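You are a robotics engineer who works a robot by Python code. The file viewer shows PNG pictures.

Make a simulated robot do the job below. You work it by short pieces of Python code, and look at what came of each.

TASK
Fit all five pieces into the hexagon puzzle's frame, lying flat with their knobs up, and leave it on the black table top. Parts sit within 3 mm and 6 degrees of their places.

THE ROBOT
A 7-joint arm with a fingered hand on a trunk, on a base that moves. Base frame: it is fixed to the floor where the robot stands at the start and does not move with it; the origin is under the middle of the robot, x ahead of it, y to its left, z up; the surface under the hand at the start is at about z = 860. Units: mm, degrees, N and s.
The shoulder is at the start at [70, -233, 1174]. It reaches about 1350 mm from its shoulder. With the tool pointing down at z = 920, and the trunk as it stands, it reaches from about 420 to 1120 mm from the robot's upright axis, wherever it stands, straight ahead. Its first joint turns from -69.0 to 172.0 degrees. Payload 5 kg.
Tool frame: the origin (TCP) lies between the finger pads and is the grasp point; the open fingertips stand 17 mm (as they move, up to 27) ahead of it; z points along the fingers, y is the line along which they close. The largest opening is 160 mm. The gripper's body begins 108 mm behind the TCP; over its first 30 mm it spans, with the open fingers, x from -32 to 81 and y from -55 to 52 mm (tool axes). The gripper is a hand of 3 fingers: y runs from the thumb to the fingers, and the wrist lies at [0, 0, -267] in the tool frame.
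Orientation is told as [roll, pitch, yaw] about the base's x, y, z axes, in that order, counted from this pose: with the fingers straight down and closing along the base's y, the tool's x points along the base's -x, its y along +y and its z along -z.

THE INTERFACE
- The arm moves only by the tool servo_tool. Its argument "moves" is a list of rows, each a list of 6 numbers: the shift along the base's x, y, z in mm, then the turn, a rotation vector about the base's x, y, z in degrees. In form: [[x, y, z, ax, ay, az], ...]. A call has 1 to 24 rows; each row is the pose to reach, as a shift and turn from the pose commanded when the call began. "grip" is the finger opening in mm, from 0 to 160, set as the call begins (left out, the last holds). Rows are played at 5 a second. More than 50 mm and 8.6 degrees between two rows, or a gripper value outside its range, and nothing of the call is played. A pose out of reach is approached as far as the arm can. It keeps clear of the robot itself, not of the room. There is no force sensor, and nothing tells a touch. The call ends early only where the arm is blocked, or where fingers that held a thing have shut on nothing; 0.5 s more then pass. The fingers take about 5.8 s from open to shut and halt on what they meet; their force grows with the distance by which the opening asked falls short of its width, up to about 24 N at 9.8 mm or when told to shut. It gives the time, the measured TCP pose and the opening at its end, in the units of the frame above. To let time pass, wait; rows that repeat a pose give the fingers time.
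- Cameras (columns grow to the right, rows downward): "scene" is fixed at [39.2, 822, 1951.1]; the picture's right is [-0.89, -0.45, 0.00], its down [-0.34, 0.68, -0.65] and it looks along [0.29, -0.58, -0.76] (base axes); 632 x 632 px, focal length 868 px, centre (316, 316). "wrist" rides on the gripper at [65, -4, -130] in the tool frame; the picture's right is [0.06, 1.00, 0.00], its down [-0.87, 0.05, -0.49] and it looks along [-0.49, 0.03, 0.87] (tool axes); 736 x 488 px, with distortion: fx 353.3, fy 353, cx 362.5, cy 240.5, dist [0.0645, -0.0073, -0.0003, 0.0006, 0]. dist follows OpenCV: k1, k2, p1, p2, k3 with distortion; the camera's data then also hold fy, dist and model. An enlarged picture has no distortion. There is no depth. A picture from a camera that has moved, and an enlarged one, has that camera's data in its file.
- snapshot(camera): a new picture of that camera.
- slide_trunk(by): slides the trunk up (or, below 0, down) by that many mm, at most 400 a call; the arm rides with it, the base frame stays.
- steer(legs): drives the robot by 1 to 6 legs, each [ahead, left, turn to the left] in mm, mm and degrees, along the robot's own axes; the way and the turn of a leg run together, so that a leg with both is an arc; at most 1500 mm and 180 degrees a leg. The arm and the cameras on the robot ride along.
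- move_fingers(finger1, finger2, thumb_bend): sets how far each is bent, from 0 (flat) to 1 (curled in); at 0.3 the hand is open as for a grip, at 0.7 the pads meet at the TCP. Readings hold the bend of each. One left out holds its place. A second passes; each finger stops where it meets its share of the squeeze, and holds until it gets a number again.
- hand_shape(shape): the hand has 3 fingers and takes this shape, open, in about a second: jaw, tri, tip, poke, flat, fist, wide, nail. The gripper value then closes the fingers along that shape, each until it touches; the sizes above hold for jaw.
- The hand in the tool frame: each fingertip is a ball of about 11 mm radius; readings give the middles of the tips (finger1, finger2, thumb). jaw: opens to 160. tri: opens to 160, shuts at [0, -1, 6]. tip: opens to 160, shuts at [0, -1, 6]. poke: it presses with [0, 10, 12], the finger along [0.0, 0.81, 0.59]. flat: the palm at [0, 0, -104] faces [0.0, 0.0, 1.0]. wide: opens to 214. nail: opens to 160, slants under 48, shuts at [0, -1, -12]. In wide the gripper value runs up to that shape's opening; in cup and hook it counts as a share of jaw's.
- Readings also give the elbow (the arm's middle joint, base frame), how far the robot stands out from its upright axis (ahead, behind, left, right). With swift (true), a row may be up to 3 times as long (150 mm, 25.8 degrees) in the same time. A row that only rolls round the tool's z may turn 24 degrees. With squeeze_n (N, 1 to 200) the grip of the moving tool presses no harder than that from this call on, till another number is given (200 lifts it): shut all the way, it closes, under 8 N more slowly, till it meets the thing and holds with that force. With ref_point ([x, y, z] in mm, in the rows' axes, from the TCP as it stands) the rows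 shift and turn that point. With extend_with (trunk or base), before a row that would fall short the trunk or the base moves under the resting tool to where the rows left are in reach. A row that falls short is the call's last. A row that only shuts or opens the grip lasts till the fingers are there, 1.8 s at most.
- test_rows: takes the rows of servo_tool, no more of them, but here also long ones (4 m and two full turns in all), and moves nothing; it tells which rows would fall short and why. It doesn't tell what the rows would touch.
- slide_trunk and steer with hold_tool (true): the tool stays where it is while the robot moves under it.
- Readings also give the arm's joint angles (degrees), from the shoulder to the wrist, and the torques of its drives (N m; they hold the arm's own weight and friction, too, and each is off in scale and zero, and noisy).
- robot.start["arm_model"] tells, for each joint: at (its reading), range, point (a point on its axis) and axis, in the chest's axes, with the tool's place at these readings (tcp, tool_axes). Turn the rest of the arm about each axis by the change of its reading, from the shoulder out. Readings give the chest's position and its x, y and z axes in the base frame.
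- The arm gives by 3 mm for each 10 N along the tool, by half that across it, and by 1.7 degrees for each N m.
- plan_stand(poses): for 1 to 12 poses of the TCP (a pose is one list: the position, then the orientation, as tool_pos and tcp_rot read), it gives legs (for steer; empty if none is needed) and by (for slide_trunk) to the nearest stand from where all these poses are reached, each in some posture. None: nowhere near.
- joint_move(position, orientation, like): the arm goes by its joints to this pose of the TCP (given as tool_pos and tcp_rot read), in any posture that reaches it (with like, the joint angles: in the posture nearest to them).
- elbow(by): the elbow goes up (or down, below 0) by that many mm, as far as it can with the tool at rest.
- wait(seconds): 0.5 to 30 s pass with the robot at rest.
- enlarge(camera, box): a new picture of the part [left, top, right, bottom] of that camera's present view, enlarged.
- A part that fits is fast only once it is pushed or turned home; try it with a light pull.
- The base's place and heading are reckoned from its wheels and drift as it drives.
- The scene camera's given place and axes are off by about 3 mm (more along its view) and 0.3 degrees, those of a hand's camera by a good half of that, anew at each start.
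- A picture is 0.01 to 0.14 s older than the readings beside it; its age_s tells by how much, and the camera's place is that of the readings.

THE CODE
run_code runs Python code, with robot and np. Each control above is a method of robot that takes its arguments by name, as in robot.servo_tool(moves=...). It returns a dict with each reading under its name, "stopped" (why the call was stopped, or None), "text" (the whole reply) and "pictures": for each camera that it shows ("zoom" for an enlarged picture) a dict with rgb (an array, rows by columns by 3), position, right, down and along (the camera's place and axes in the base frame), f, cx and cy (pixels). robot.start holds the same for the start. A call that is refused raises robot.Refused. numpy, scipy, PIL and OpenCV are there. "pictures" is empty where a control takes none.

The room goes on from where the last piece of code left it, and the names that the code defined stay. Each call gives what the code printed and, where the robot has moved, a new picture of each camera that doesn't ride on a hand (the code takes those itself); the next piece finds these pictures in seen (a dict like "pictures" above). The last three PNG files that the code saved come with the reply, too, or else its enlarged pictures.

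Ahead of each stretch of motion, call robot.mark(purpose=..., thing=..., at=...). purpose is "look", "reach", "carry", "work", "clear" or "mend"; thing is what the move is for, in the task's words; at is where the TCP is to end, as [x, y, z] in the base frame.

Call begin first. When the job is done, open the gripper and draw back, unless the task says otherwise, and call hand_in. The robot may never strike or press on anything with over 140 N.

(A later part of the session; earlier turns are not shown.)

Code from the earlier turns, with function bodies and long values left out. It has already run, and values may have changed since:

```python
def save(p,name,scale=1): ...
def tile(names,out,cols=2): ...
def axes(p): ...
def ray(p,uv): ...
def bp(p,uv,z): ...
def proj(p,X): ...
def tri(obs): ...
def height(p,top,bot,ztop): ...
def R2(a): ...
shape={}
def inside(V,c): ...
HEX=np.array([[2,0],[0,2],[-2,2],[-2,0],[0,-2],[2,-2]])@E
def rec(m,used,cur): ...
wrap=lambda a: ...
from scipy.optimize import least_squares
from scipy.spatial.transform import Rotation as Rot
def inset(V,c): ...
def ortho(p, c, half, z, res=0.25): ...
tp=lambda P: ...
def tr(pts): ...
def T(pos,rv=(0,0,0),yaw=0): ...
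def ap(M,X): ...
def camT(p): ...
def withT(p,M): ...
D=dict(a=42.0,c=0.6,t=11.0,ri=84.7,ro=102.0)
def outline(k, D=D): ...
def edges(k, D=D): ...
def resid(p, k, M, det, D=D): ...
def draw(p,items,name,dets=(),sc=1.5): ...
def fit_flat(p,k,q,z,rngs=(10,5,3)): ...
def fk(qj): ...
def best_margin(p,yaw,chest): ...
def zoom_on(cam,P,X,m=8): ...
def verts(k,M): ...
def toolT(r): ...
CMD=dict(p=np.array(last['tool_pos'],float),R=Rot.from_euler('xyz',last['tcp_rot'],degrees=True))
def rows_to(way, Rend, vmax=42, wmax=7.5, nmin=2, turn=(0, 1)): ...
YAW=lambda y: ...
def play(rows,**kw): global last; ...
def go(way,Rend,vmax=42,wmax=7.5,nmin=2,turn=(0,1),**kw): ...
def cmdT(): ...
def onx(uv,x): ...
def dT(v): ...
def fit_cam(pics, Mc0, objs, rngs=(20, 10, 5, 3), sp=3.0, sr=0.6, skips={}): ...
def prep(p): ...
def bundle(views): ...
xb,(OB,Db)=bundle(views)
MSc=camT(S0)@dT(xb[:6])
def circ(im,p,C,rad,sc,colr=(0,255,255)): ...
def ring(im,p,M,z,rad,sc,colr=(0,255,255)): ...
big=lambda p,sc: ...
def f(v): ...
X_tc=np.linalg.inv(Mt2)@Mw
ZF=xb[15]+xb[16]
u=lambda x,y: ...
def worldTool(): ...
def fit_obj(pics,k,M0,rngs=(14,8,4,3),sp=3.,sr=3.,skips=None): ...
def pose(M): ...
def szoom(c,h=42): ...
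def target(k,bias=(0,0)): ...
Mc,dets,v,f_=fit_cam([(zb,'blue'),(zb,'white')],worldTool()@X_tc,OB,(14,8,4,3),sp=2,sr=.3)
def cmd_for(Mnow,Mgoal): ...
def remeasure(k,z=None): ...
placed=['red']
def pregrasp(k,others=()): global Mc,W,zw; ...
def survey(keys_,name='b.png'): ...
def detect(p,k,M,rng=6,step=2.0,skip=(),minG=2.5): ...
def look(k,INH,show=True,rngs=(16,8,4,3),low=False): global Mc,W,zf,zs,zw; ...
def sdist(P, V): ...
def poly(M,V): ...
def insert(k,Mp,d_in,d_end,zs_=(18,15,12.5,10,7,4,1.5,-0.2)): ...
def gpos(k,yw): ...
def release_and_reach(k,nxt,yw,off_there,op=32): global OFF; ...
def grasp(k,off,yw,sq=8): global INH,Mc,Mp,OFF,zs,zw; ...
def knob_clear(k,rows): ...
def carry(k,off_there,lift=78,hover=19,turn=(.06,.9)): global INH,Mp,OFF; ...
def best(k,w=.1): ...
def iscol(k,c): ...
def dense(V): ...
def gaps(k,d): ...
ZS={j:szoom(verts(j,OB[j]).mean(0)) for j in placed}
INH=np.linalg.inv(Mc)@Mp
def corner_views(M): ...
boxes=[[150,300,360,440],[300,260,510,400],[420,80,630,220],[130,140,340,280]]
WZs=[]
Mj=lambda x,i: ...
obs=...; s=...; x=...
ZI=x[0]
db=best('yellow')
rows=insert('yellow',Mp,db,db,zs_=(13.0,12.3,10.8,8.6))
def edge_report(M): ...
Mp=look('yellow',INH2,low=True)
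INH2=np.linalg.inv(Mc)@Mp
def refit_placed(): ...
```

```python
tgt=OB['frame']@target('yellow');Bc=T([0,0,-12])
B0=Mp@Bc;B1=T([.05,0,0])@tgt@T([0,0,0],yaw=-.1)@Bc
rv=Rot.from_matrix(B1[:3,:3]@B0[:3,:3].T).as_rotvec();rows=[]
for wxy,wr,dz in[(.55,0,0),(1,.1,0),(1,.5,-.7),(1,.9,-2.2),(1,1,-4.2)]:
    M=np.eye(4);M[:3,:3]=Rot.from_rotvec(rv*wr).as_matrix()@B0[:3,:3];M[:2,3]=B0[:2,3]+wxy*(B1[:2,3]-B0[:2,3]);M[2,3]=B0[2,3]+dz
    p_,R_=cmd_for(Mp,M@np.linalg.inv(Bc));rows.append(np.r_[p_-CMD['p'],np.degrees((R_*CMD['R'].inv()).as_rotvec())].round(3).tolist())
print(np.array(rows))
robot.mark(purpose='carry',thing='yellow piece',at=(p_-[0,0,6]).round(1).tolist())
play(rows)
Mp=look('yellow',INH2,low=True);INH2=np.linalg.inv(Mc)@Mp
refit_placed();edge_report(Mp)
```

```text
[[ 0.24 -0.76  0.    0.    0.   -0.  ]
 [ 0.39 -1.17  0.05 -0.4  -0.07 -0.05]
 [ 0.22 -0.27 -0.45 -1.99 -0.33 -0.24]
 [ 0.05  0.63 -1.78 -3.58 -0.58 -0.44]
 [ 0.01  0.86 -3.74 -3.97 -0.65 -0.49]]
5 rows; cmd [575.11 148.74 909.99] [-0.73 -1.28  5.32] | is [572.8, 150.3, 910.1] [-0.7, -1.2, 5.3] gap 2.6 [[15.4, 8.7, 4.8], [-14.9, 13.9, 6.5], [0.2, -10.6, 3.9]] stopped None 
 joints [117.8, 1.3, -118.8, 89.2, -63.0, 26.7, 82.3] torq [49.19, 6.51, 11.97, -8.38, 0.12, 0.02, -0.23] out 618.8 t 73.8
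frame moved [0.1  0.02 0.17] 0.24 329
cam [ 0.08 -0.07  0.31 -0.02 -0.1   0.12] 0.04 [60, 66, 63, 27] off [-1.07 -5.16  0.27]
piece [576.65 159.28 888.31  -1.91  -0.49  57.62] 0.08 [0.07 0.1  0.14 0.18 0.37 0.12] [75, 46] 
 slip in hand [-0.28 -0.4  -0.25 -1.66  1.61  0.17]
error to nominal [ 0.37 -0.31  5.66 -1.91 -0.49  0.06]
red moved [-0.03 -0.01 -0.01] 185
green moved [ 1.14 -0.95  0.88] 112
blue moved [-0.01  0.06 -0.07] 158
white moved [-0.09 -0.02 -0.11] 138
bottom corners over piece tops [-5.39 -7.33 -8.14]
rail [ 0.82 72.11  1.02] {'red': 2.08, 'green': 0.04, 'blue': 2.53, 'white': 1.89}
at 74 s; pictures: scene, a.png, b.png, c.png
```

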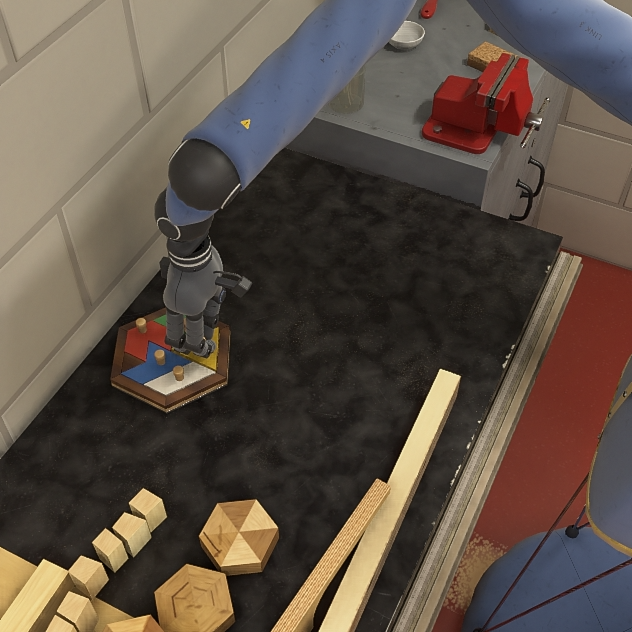

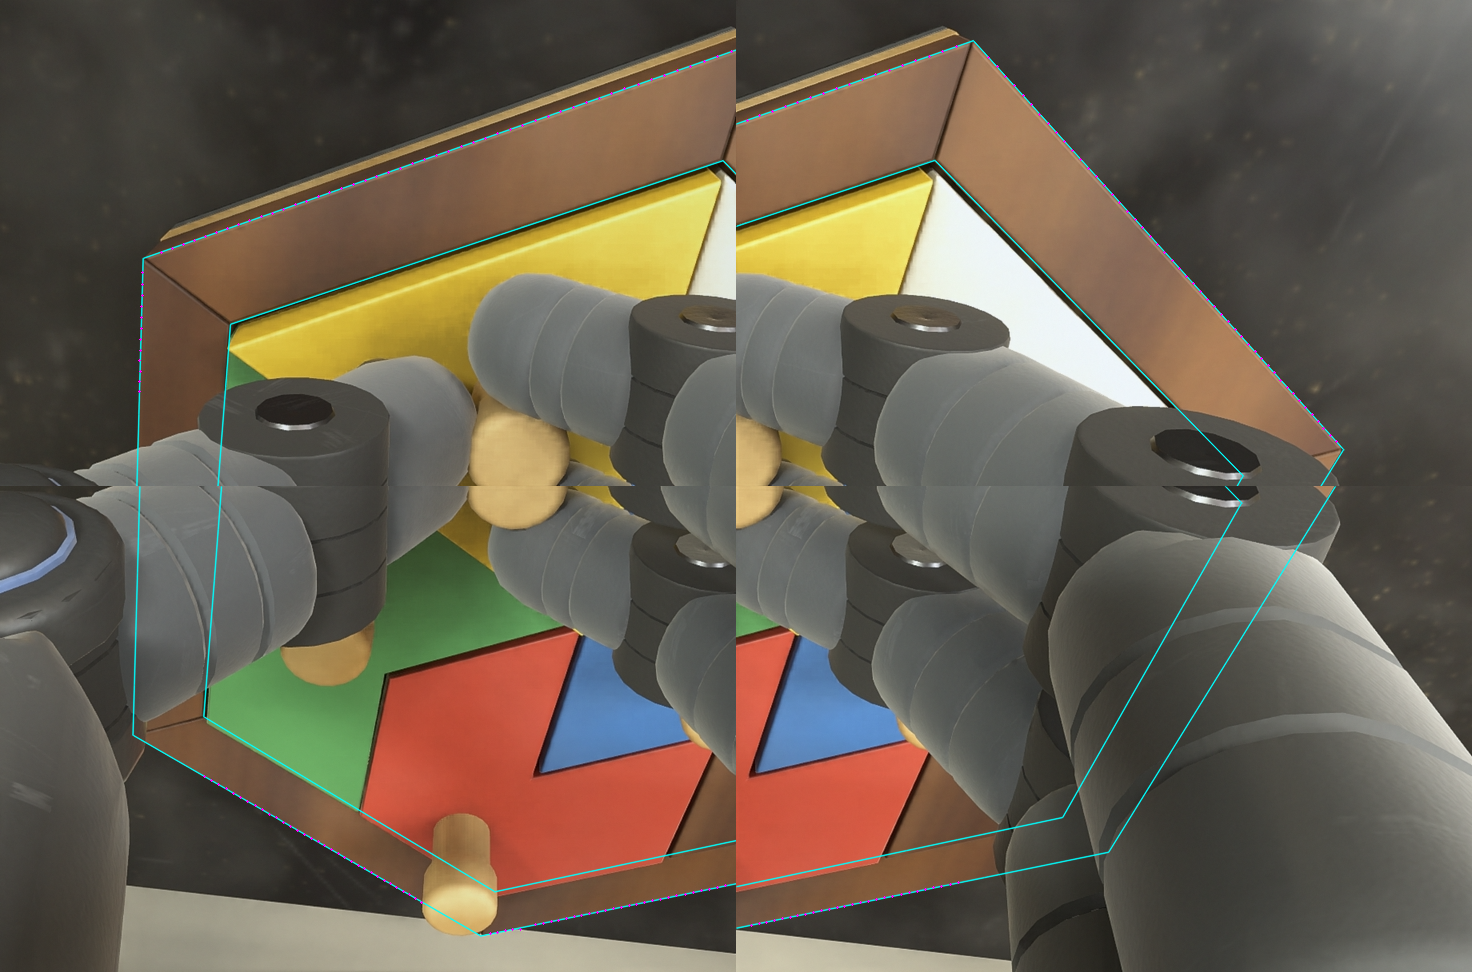

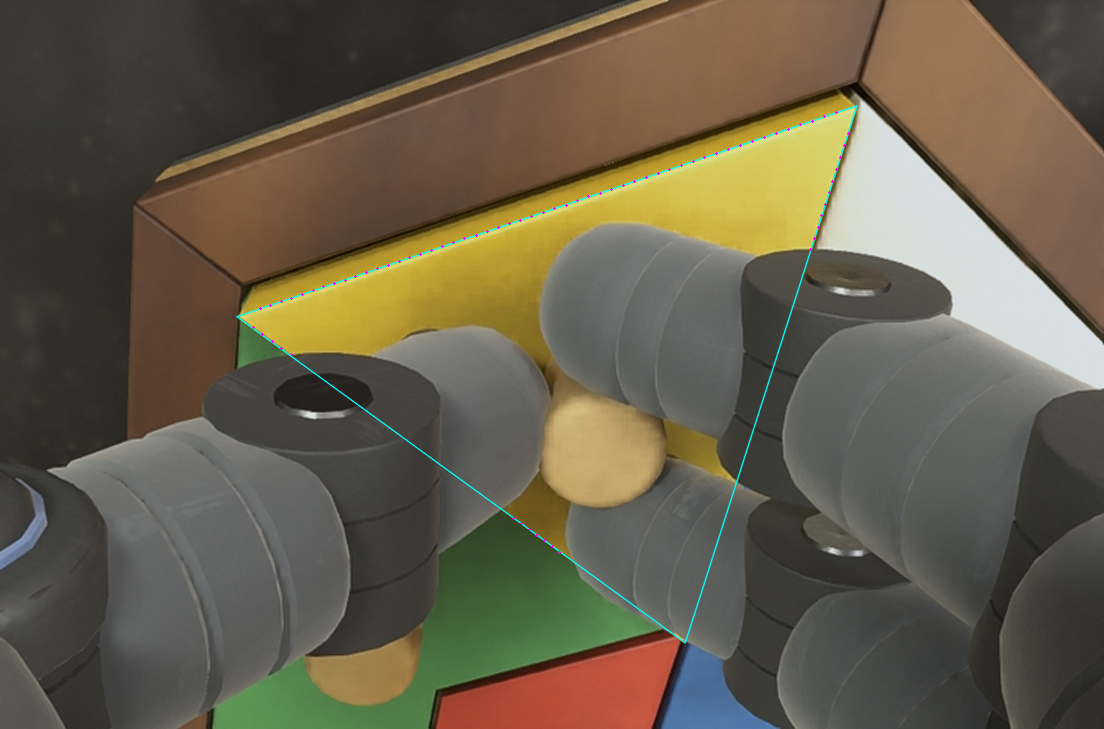

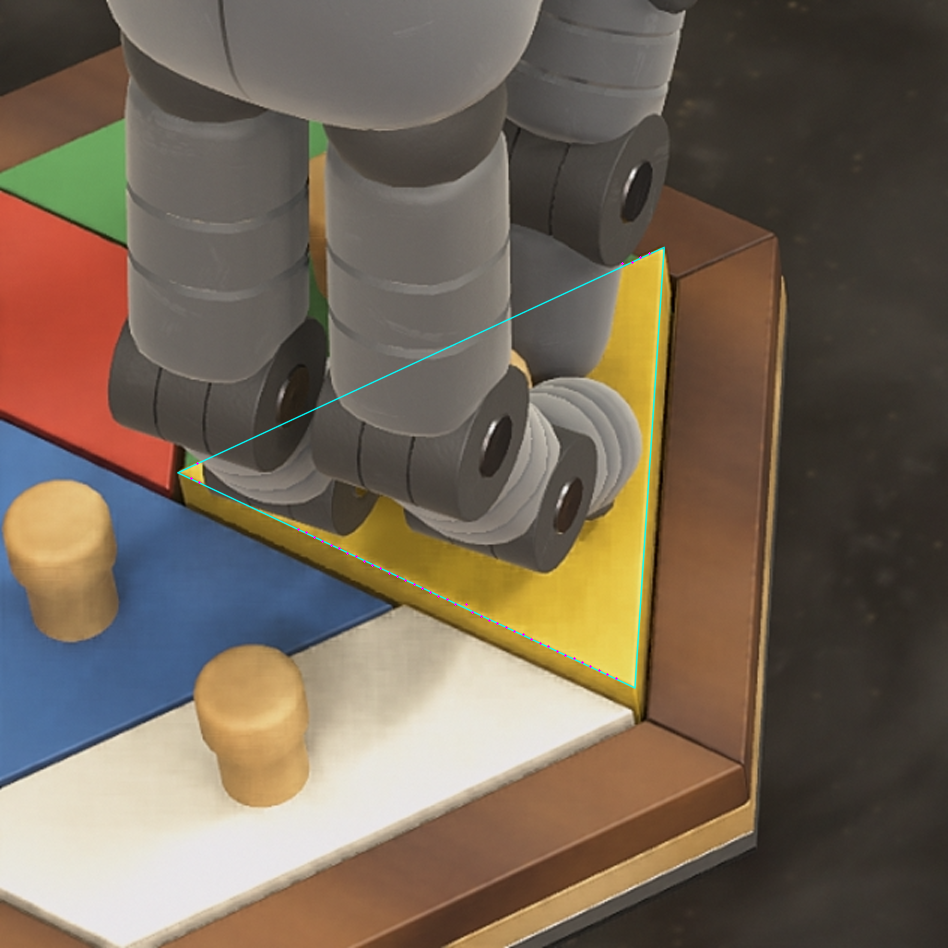

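```python
play(insert('yellow',Mp,[0,0,0],[0,0,0],zs_=(3.8,1.8,0.3)))
Mp=look('yellow',INH2,low=True);edge_report(Mp)
```

```text
3 rows; cmd [574.92 148.34 904.46] [ 1.21 -0.98  5.23] | is [573.5, 150.1, 904.1] [1.0, -0.9, 5.2] gap 2.6 [[15.4, 8.7, 4.8], [-14.9, 13.9, 6.5], [0.2, -10.6, 3.9]] stopped None 
 joints [117.1, 2.6, -118.3, 89.9, -61.9, 26.0, 82.4] torq [50.06, 6.38, 12.76, -8.24, 0.09, 0.12, -0.48] out 619.8 t 74.7
frame moved [ 0.   -0.03  0.14] 0.19 290
cam [ 0.87 -0.22 -0.5  -0.09 -0.22 -0.04] 0.06 [58, 65, 65, 28] off [-0.62 -5.56 -0.43]
piece [575.85 159.85 883.69  -0.51  -0.39  57.41] 0.06 [0.07 0.09 0.13 0.34 0.34 0.14] [76, 25] 
 slip in hand [-0.06 -0.02  0.05 -0.42  0.13 -0.24]
error to nominal [-0.43  0.26  1.04 -0.51 -0.39 -0.16]
bottom corners over piece tops [-11.16 -11.48 -12.06]
rail [ 0.62 72.02  0.85] {'red': 2.63, 'green': 1.06, 'blue': 1.85, 'white': 0.97}
at 75 s; pictures: scene, a.png, b.png, c.png
```

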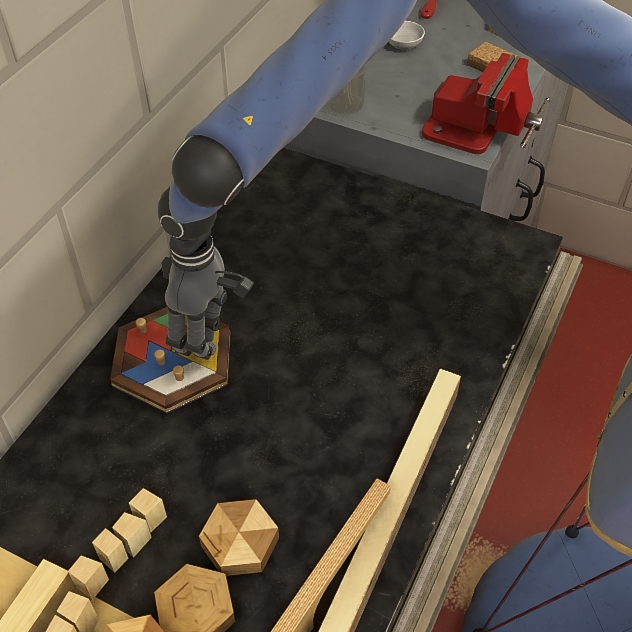

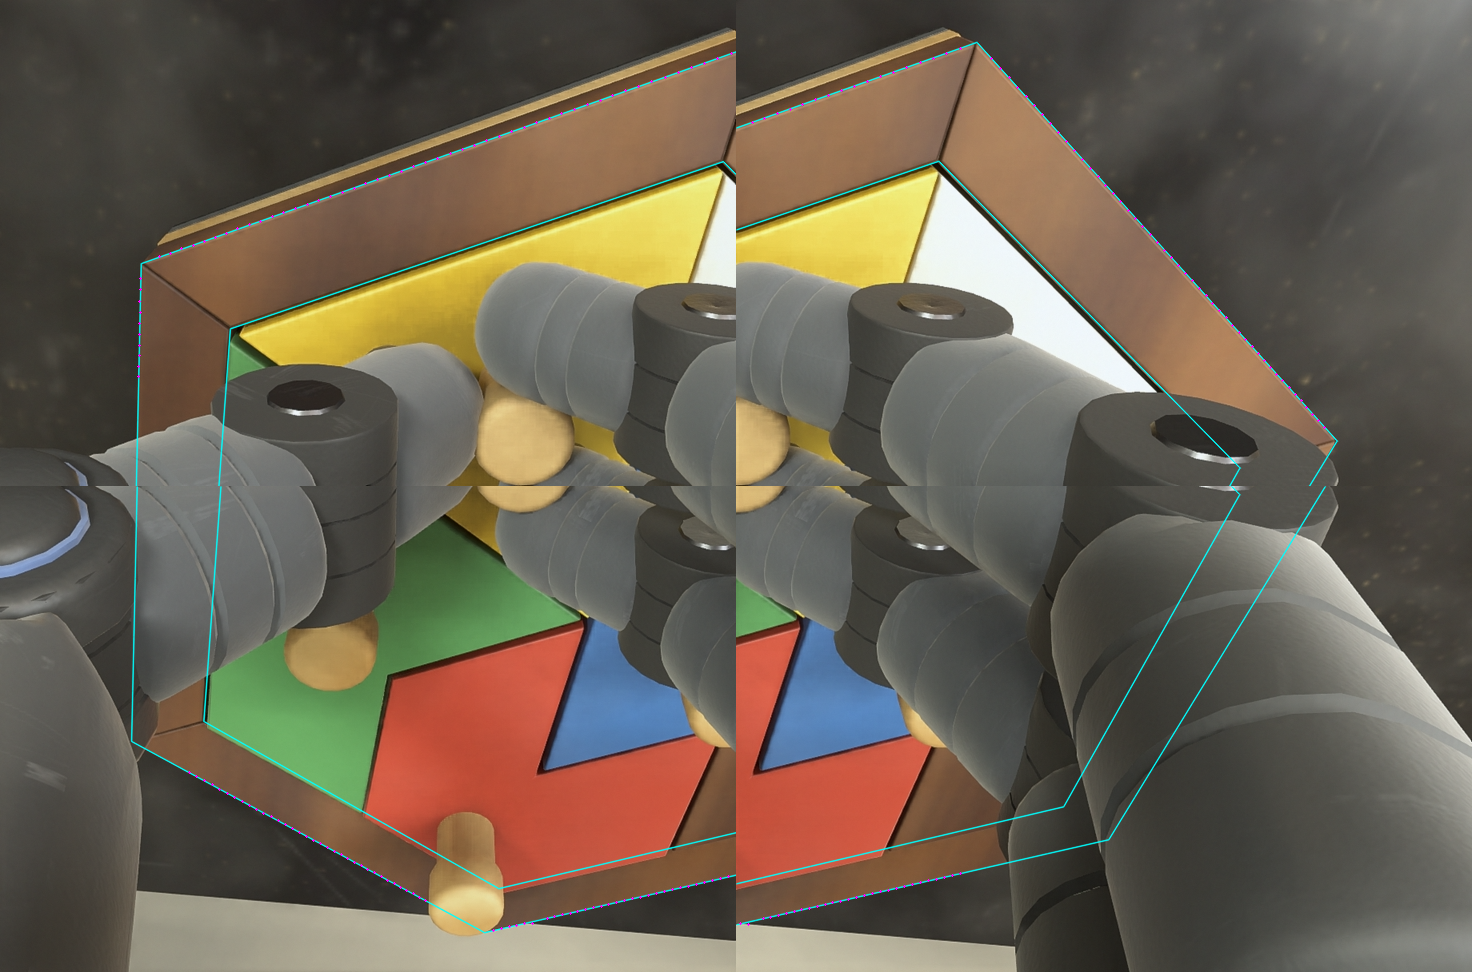

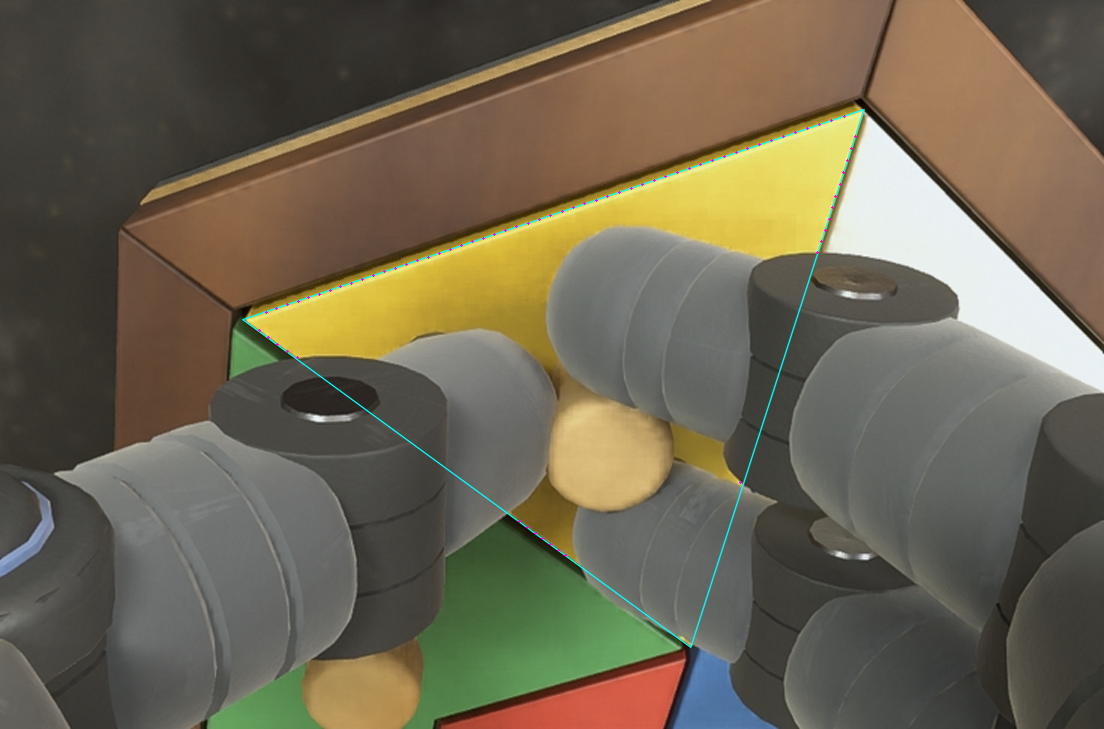

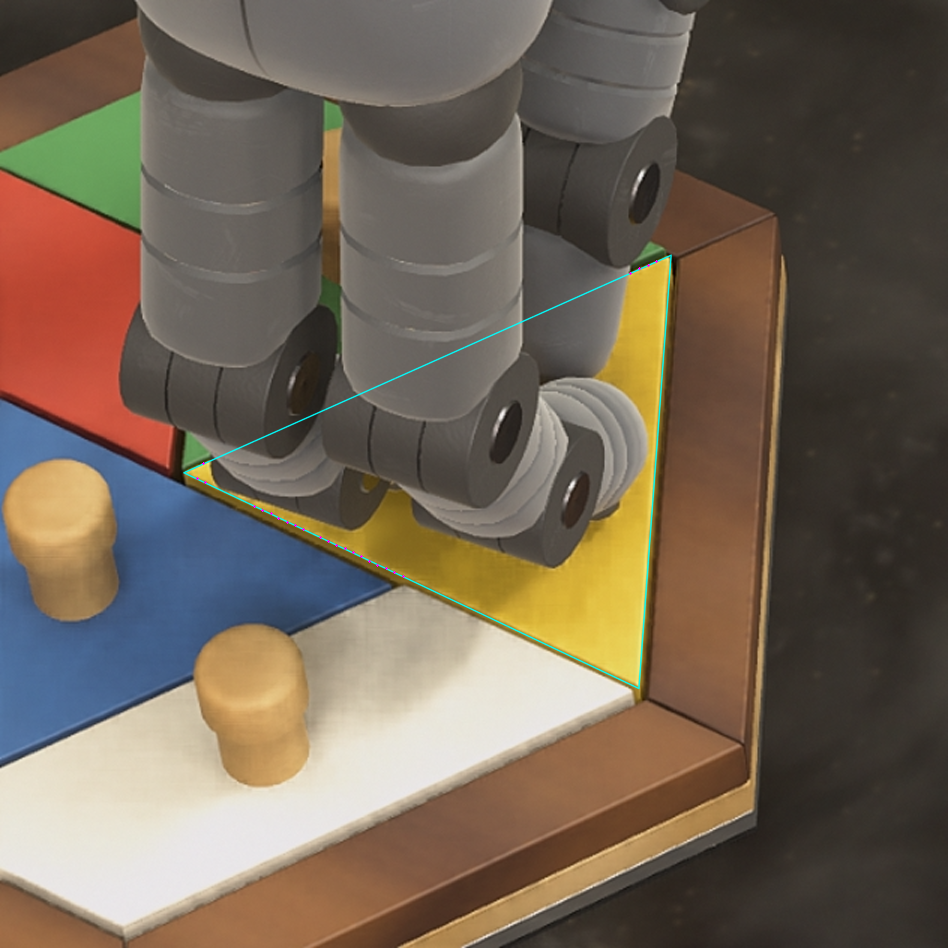

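```python
OB['yellow']=Mp;placed.append('yellow')
c=CMD['p'].copy();end=np.array([520,165,1030.])
robot.mark(purpose='clear',thing='yellow piece',at=end.tolist())
play([[0,0,0,0,0,0]],grip=30)
go([c+[0,0,70],end],YAW(0),vmax=35,turn=(.25,1),grip=80)
W=prep(robot.snapshot(camera='wrist')['pictures']['wrist'])
zw=prep(zoom_on('wrist',withT(W,worldTool()@X_tc),verts('frame',OB['frame']),12))
Mc,dw,v,f_=fit_cam([(zw,'frame')],worldTool()@X_tc,OB,(14,8,4,3),sp=2,sr=.3,skips={'frame':tuple(range(6,12))});zw=withT(zw,Mc)
for j in placed:
    M,dets,e,sd=fit_obj([zw,szoom(verts(j,OB[j]).mean(0))],j,T([*OB[j][:2,3],ZI],yaw=pose(OB[j])[5]),(6,4,3),skips=[tuple(range(len(shape[j]),20))]*2)
    tgt=OB['frame']@target(j);print(j,'xy',M[:2,3]-tgt[:2,3],'top over rim',round(M[2,3]-ZF,2),'rot',np.degrees(Rot.from_matrix(M[:3,:3]@tgt[:3,:3].T).as_rotvec()),[len(d) for d in dets])
zf=withT(prep(robot.enlarge(camera='scene',box=[108,294,234,420])['pictures']['zoom']),MSc)
q0=pose(OB['frame'])[[0,1,5]];print('frame moved',fit_flat(zf,'frame',q0,ZF,(8,4,2))[0]-q0)
save(zw,'a.png',1.5);save(zf,'b.png',1.5)
```

```text
1 rows; cmd [574.92 148.34 904.46] [ 1.21 -0.98  5.23] | is [572.4, 149.5, 905.2] [1.1, -0.8, 5.2] gap 30.2 [[15.0, 26.1, 6.3], [-14.6, 26.5, 7.8], [0.5, -27.2, 5.1]] stopped None 
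 joints [117.0, 2.7, -118.3, 90.0, -61.9, 25.9, 82.4] torq [50.33, 5.46, 12.52, -8.84, 0.07, -0.05, -0.41] out 618.8 t 75.8
6 rows; cmd [ 520.  165. 1030.] [-0.  0.  0.] | is [519.8, 165.8, 1030.1] [0.0, -0.1, 0.2] gap 79.2 [[14.9, 49.6, 5.5], [-14.7, 50.0, 6.6], [0.3, -51.9, 5.4]] stopped None 
 joints [125.6, 2.7, -112.3, 93.1, -67.8, 34.1, 90.0] torq [45.09, 7.53, 12.27, -10.16, -0.04, 0.26, -0.26] out 567.8 t 77.4
red xy [ 0.39 -0.14] top over rim 1.99 rot [ 0.27 -0.15 -0.39] [111, 104]
green xy [ 0.18 -0.14] top over rim 1.91 rot [0.3  0.02 0.48] [112, 61]
blue xy [0.69 0.73] top over rim 1.85 rot [ 0.15  0.06 -0.34] [73, 151]
white xy [0.24 0.61] top over rim 1.92 rot [ 0.08 -0.07 -0.14] [64, 118]
yellow xy [-0.66  0.13] top over rim 2.17 rot [ 0.11  0.09 -0.13] [104, 78]
frame moved [-0.    0.01  0.11]
at 77 s; pictures: scene, a.png, b.png
```

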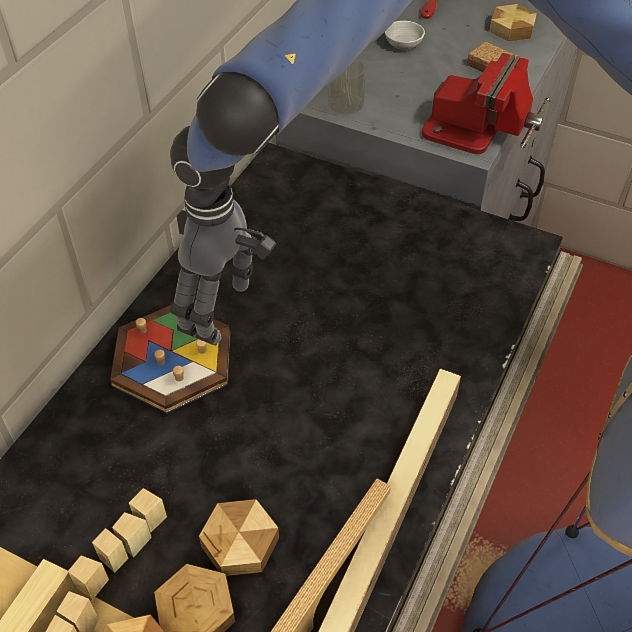

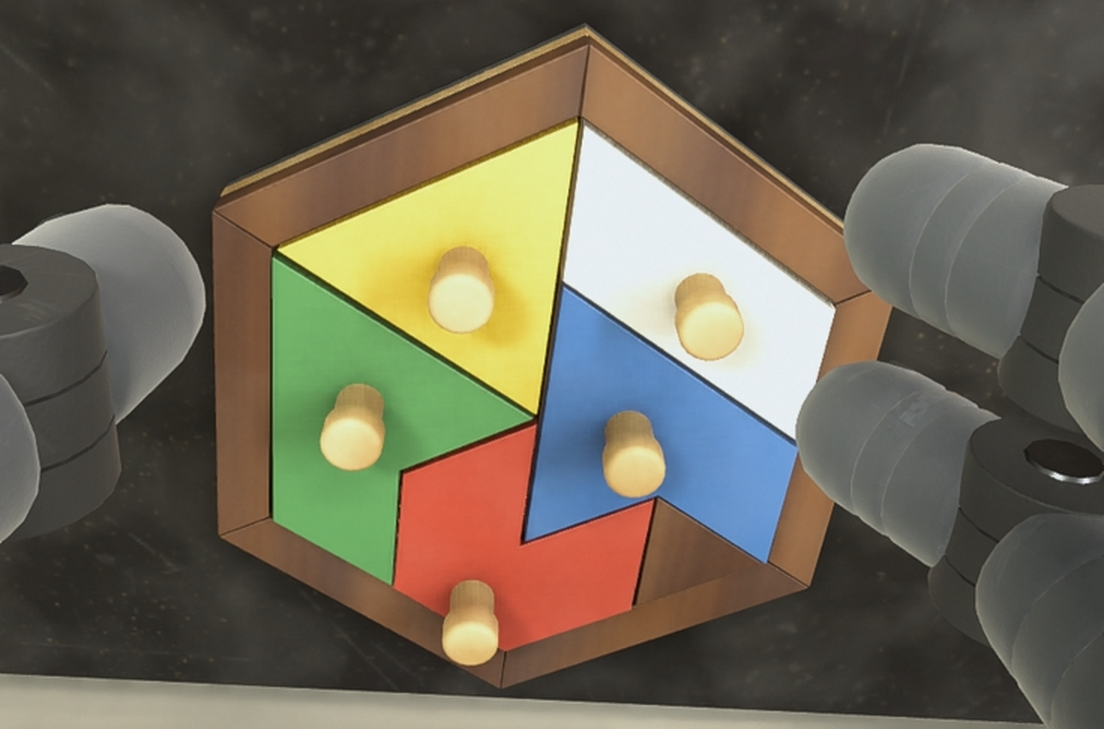

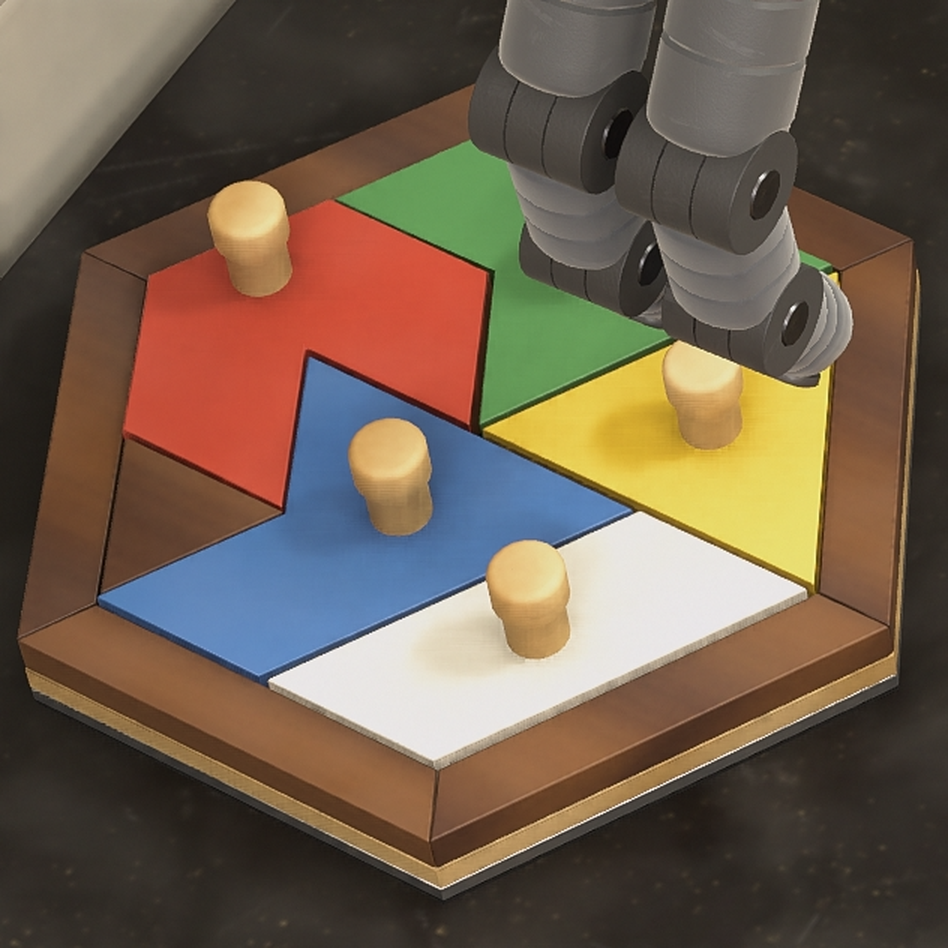

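Request:
hand_in()

```text
Handed in.
```

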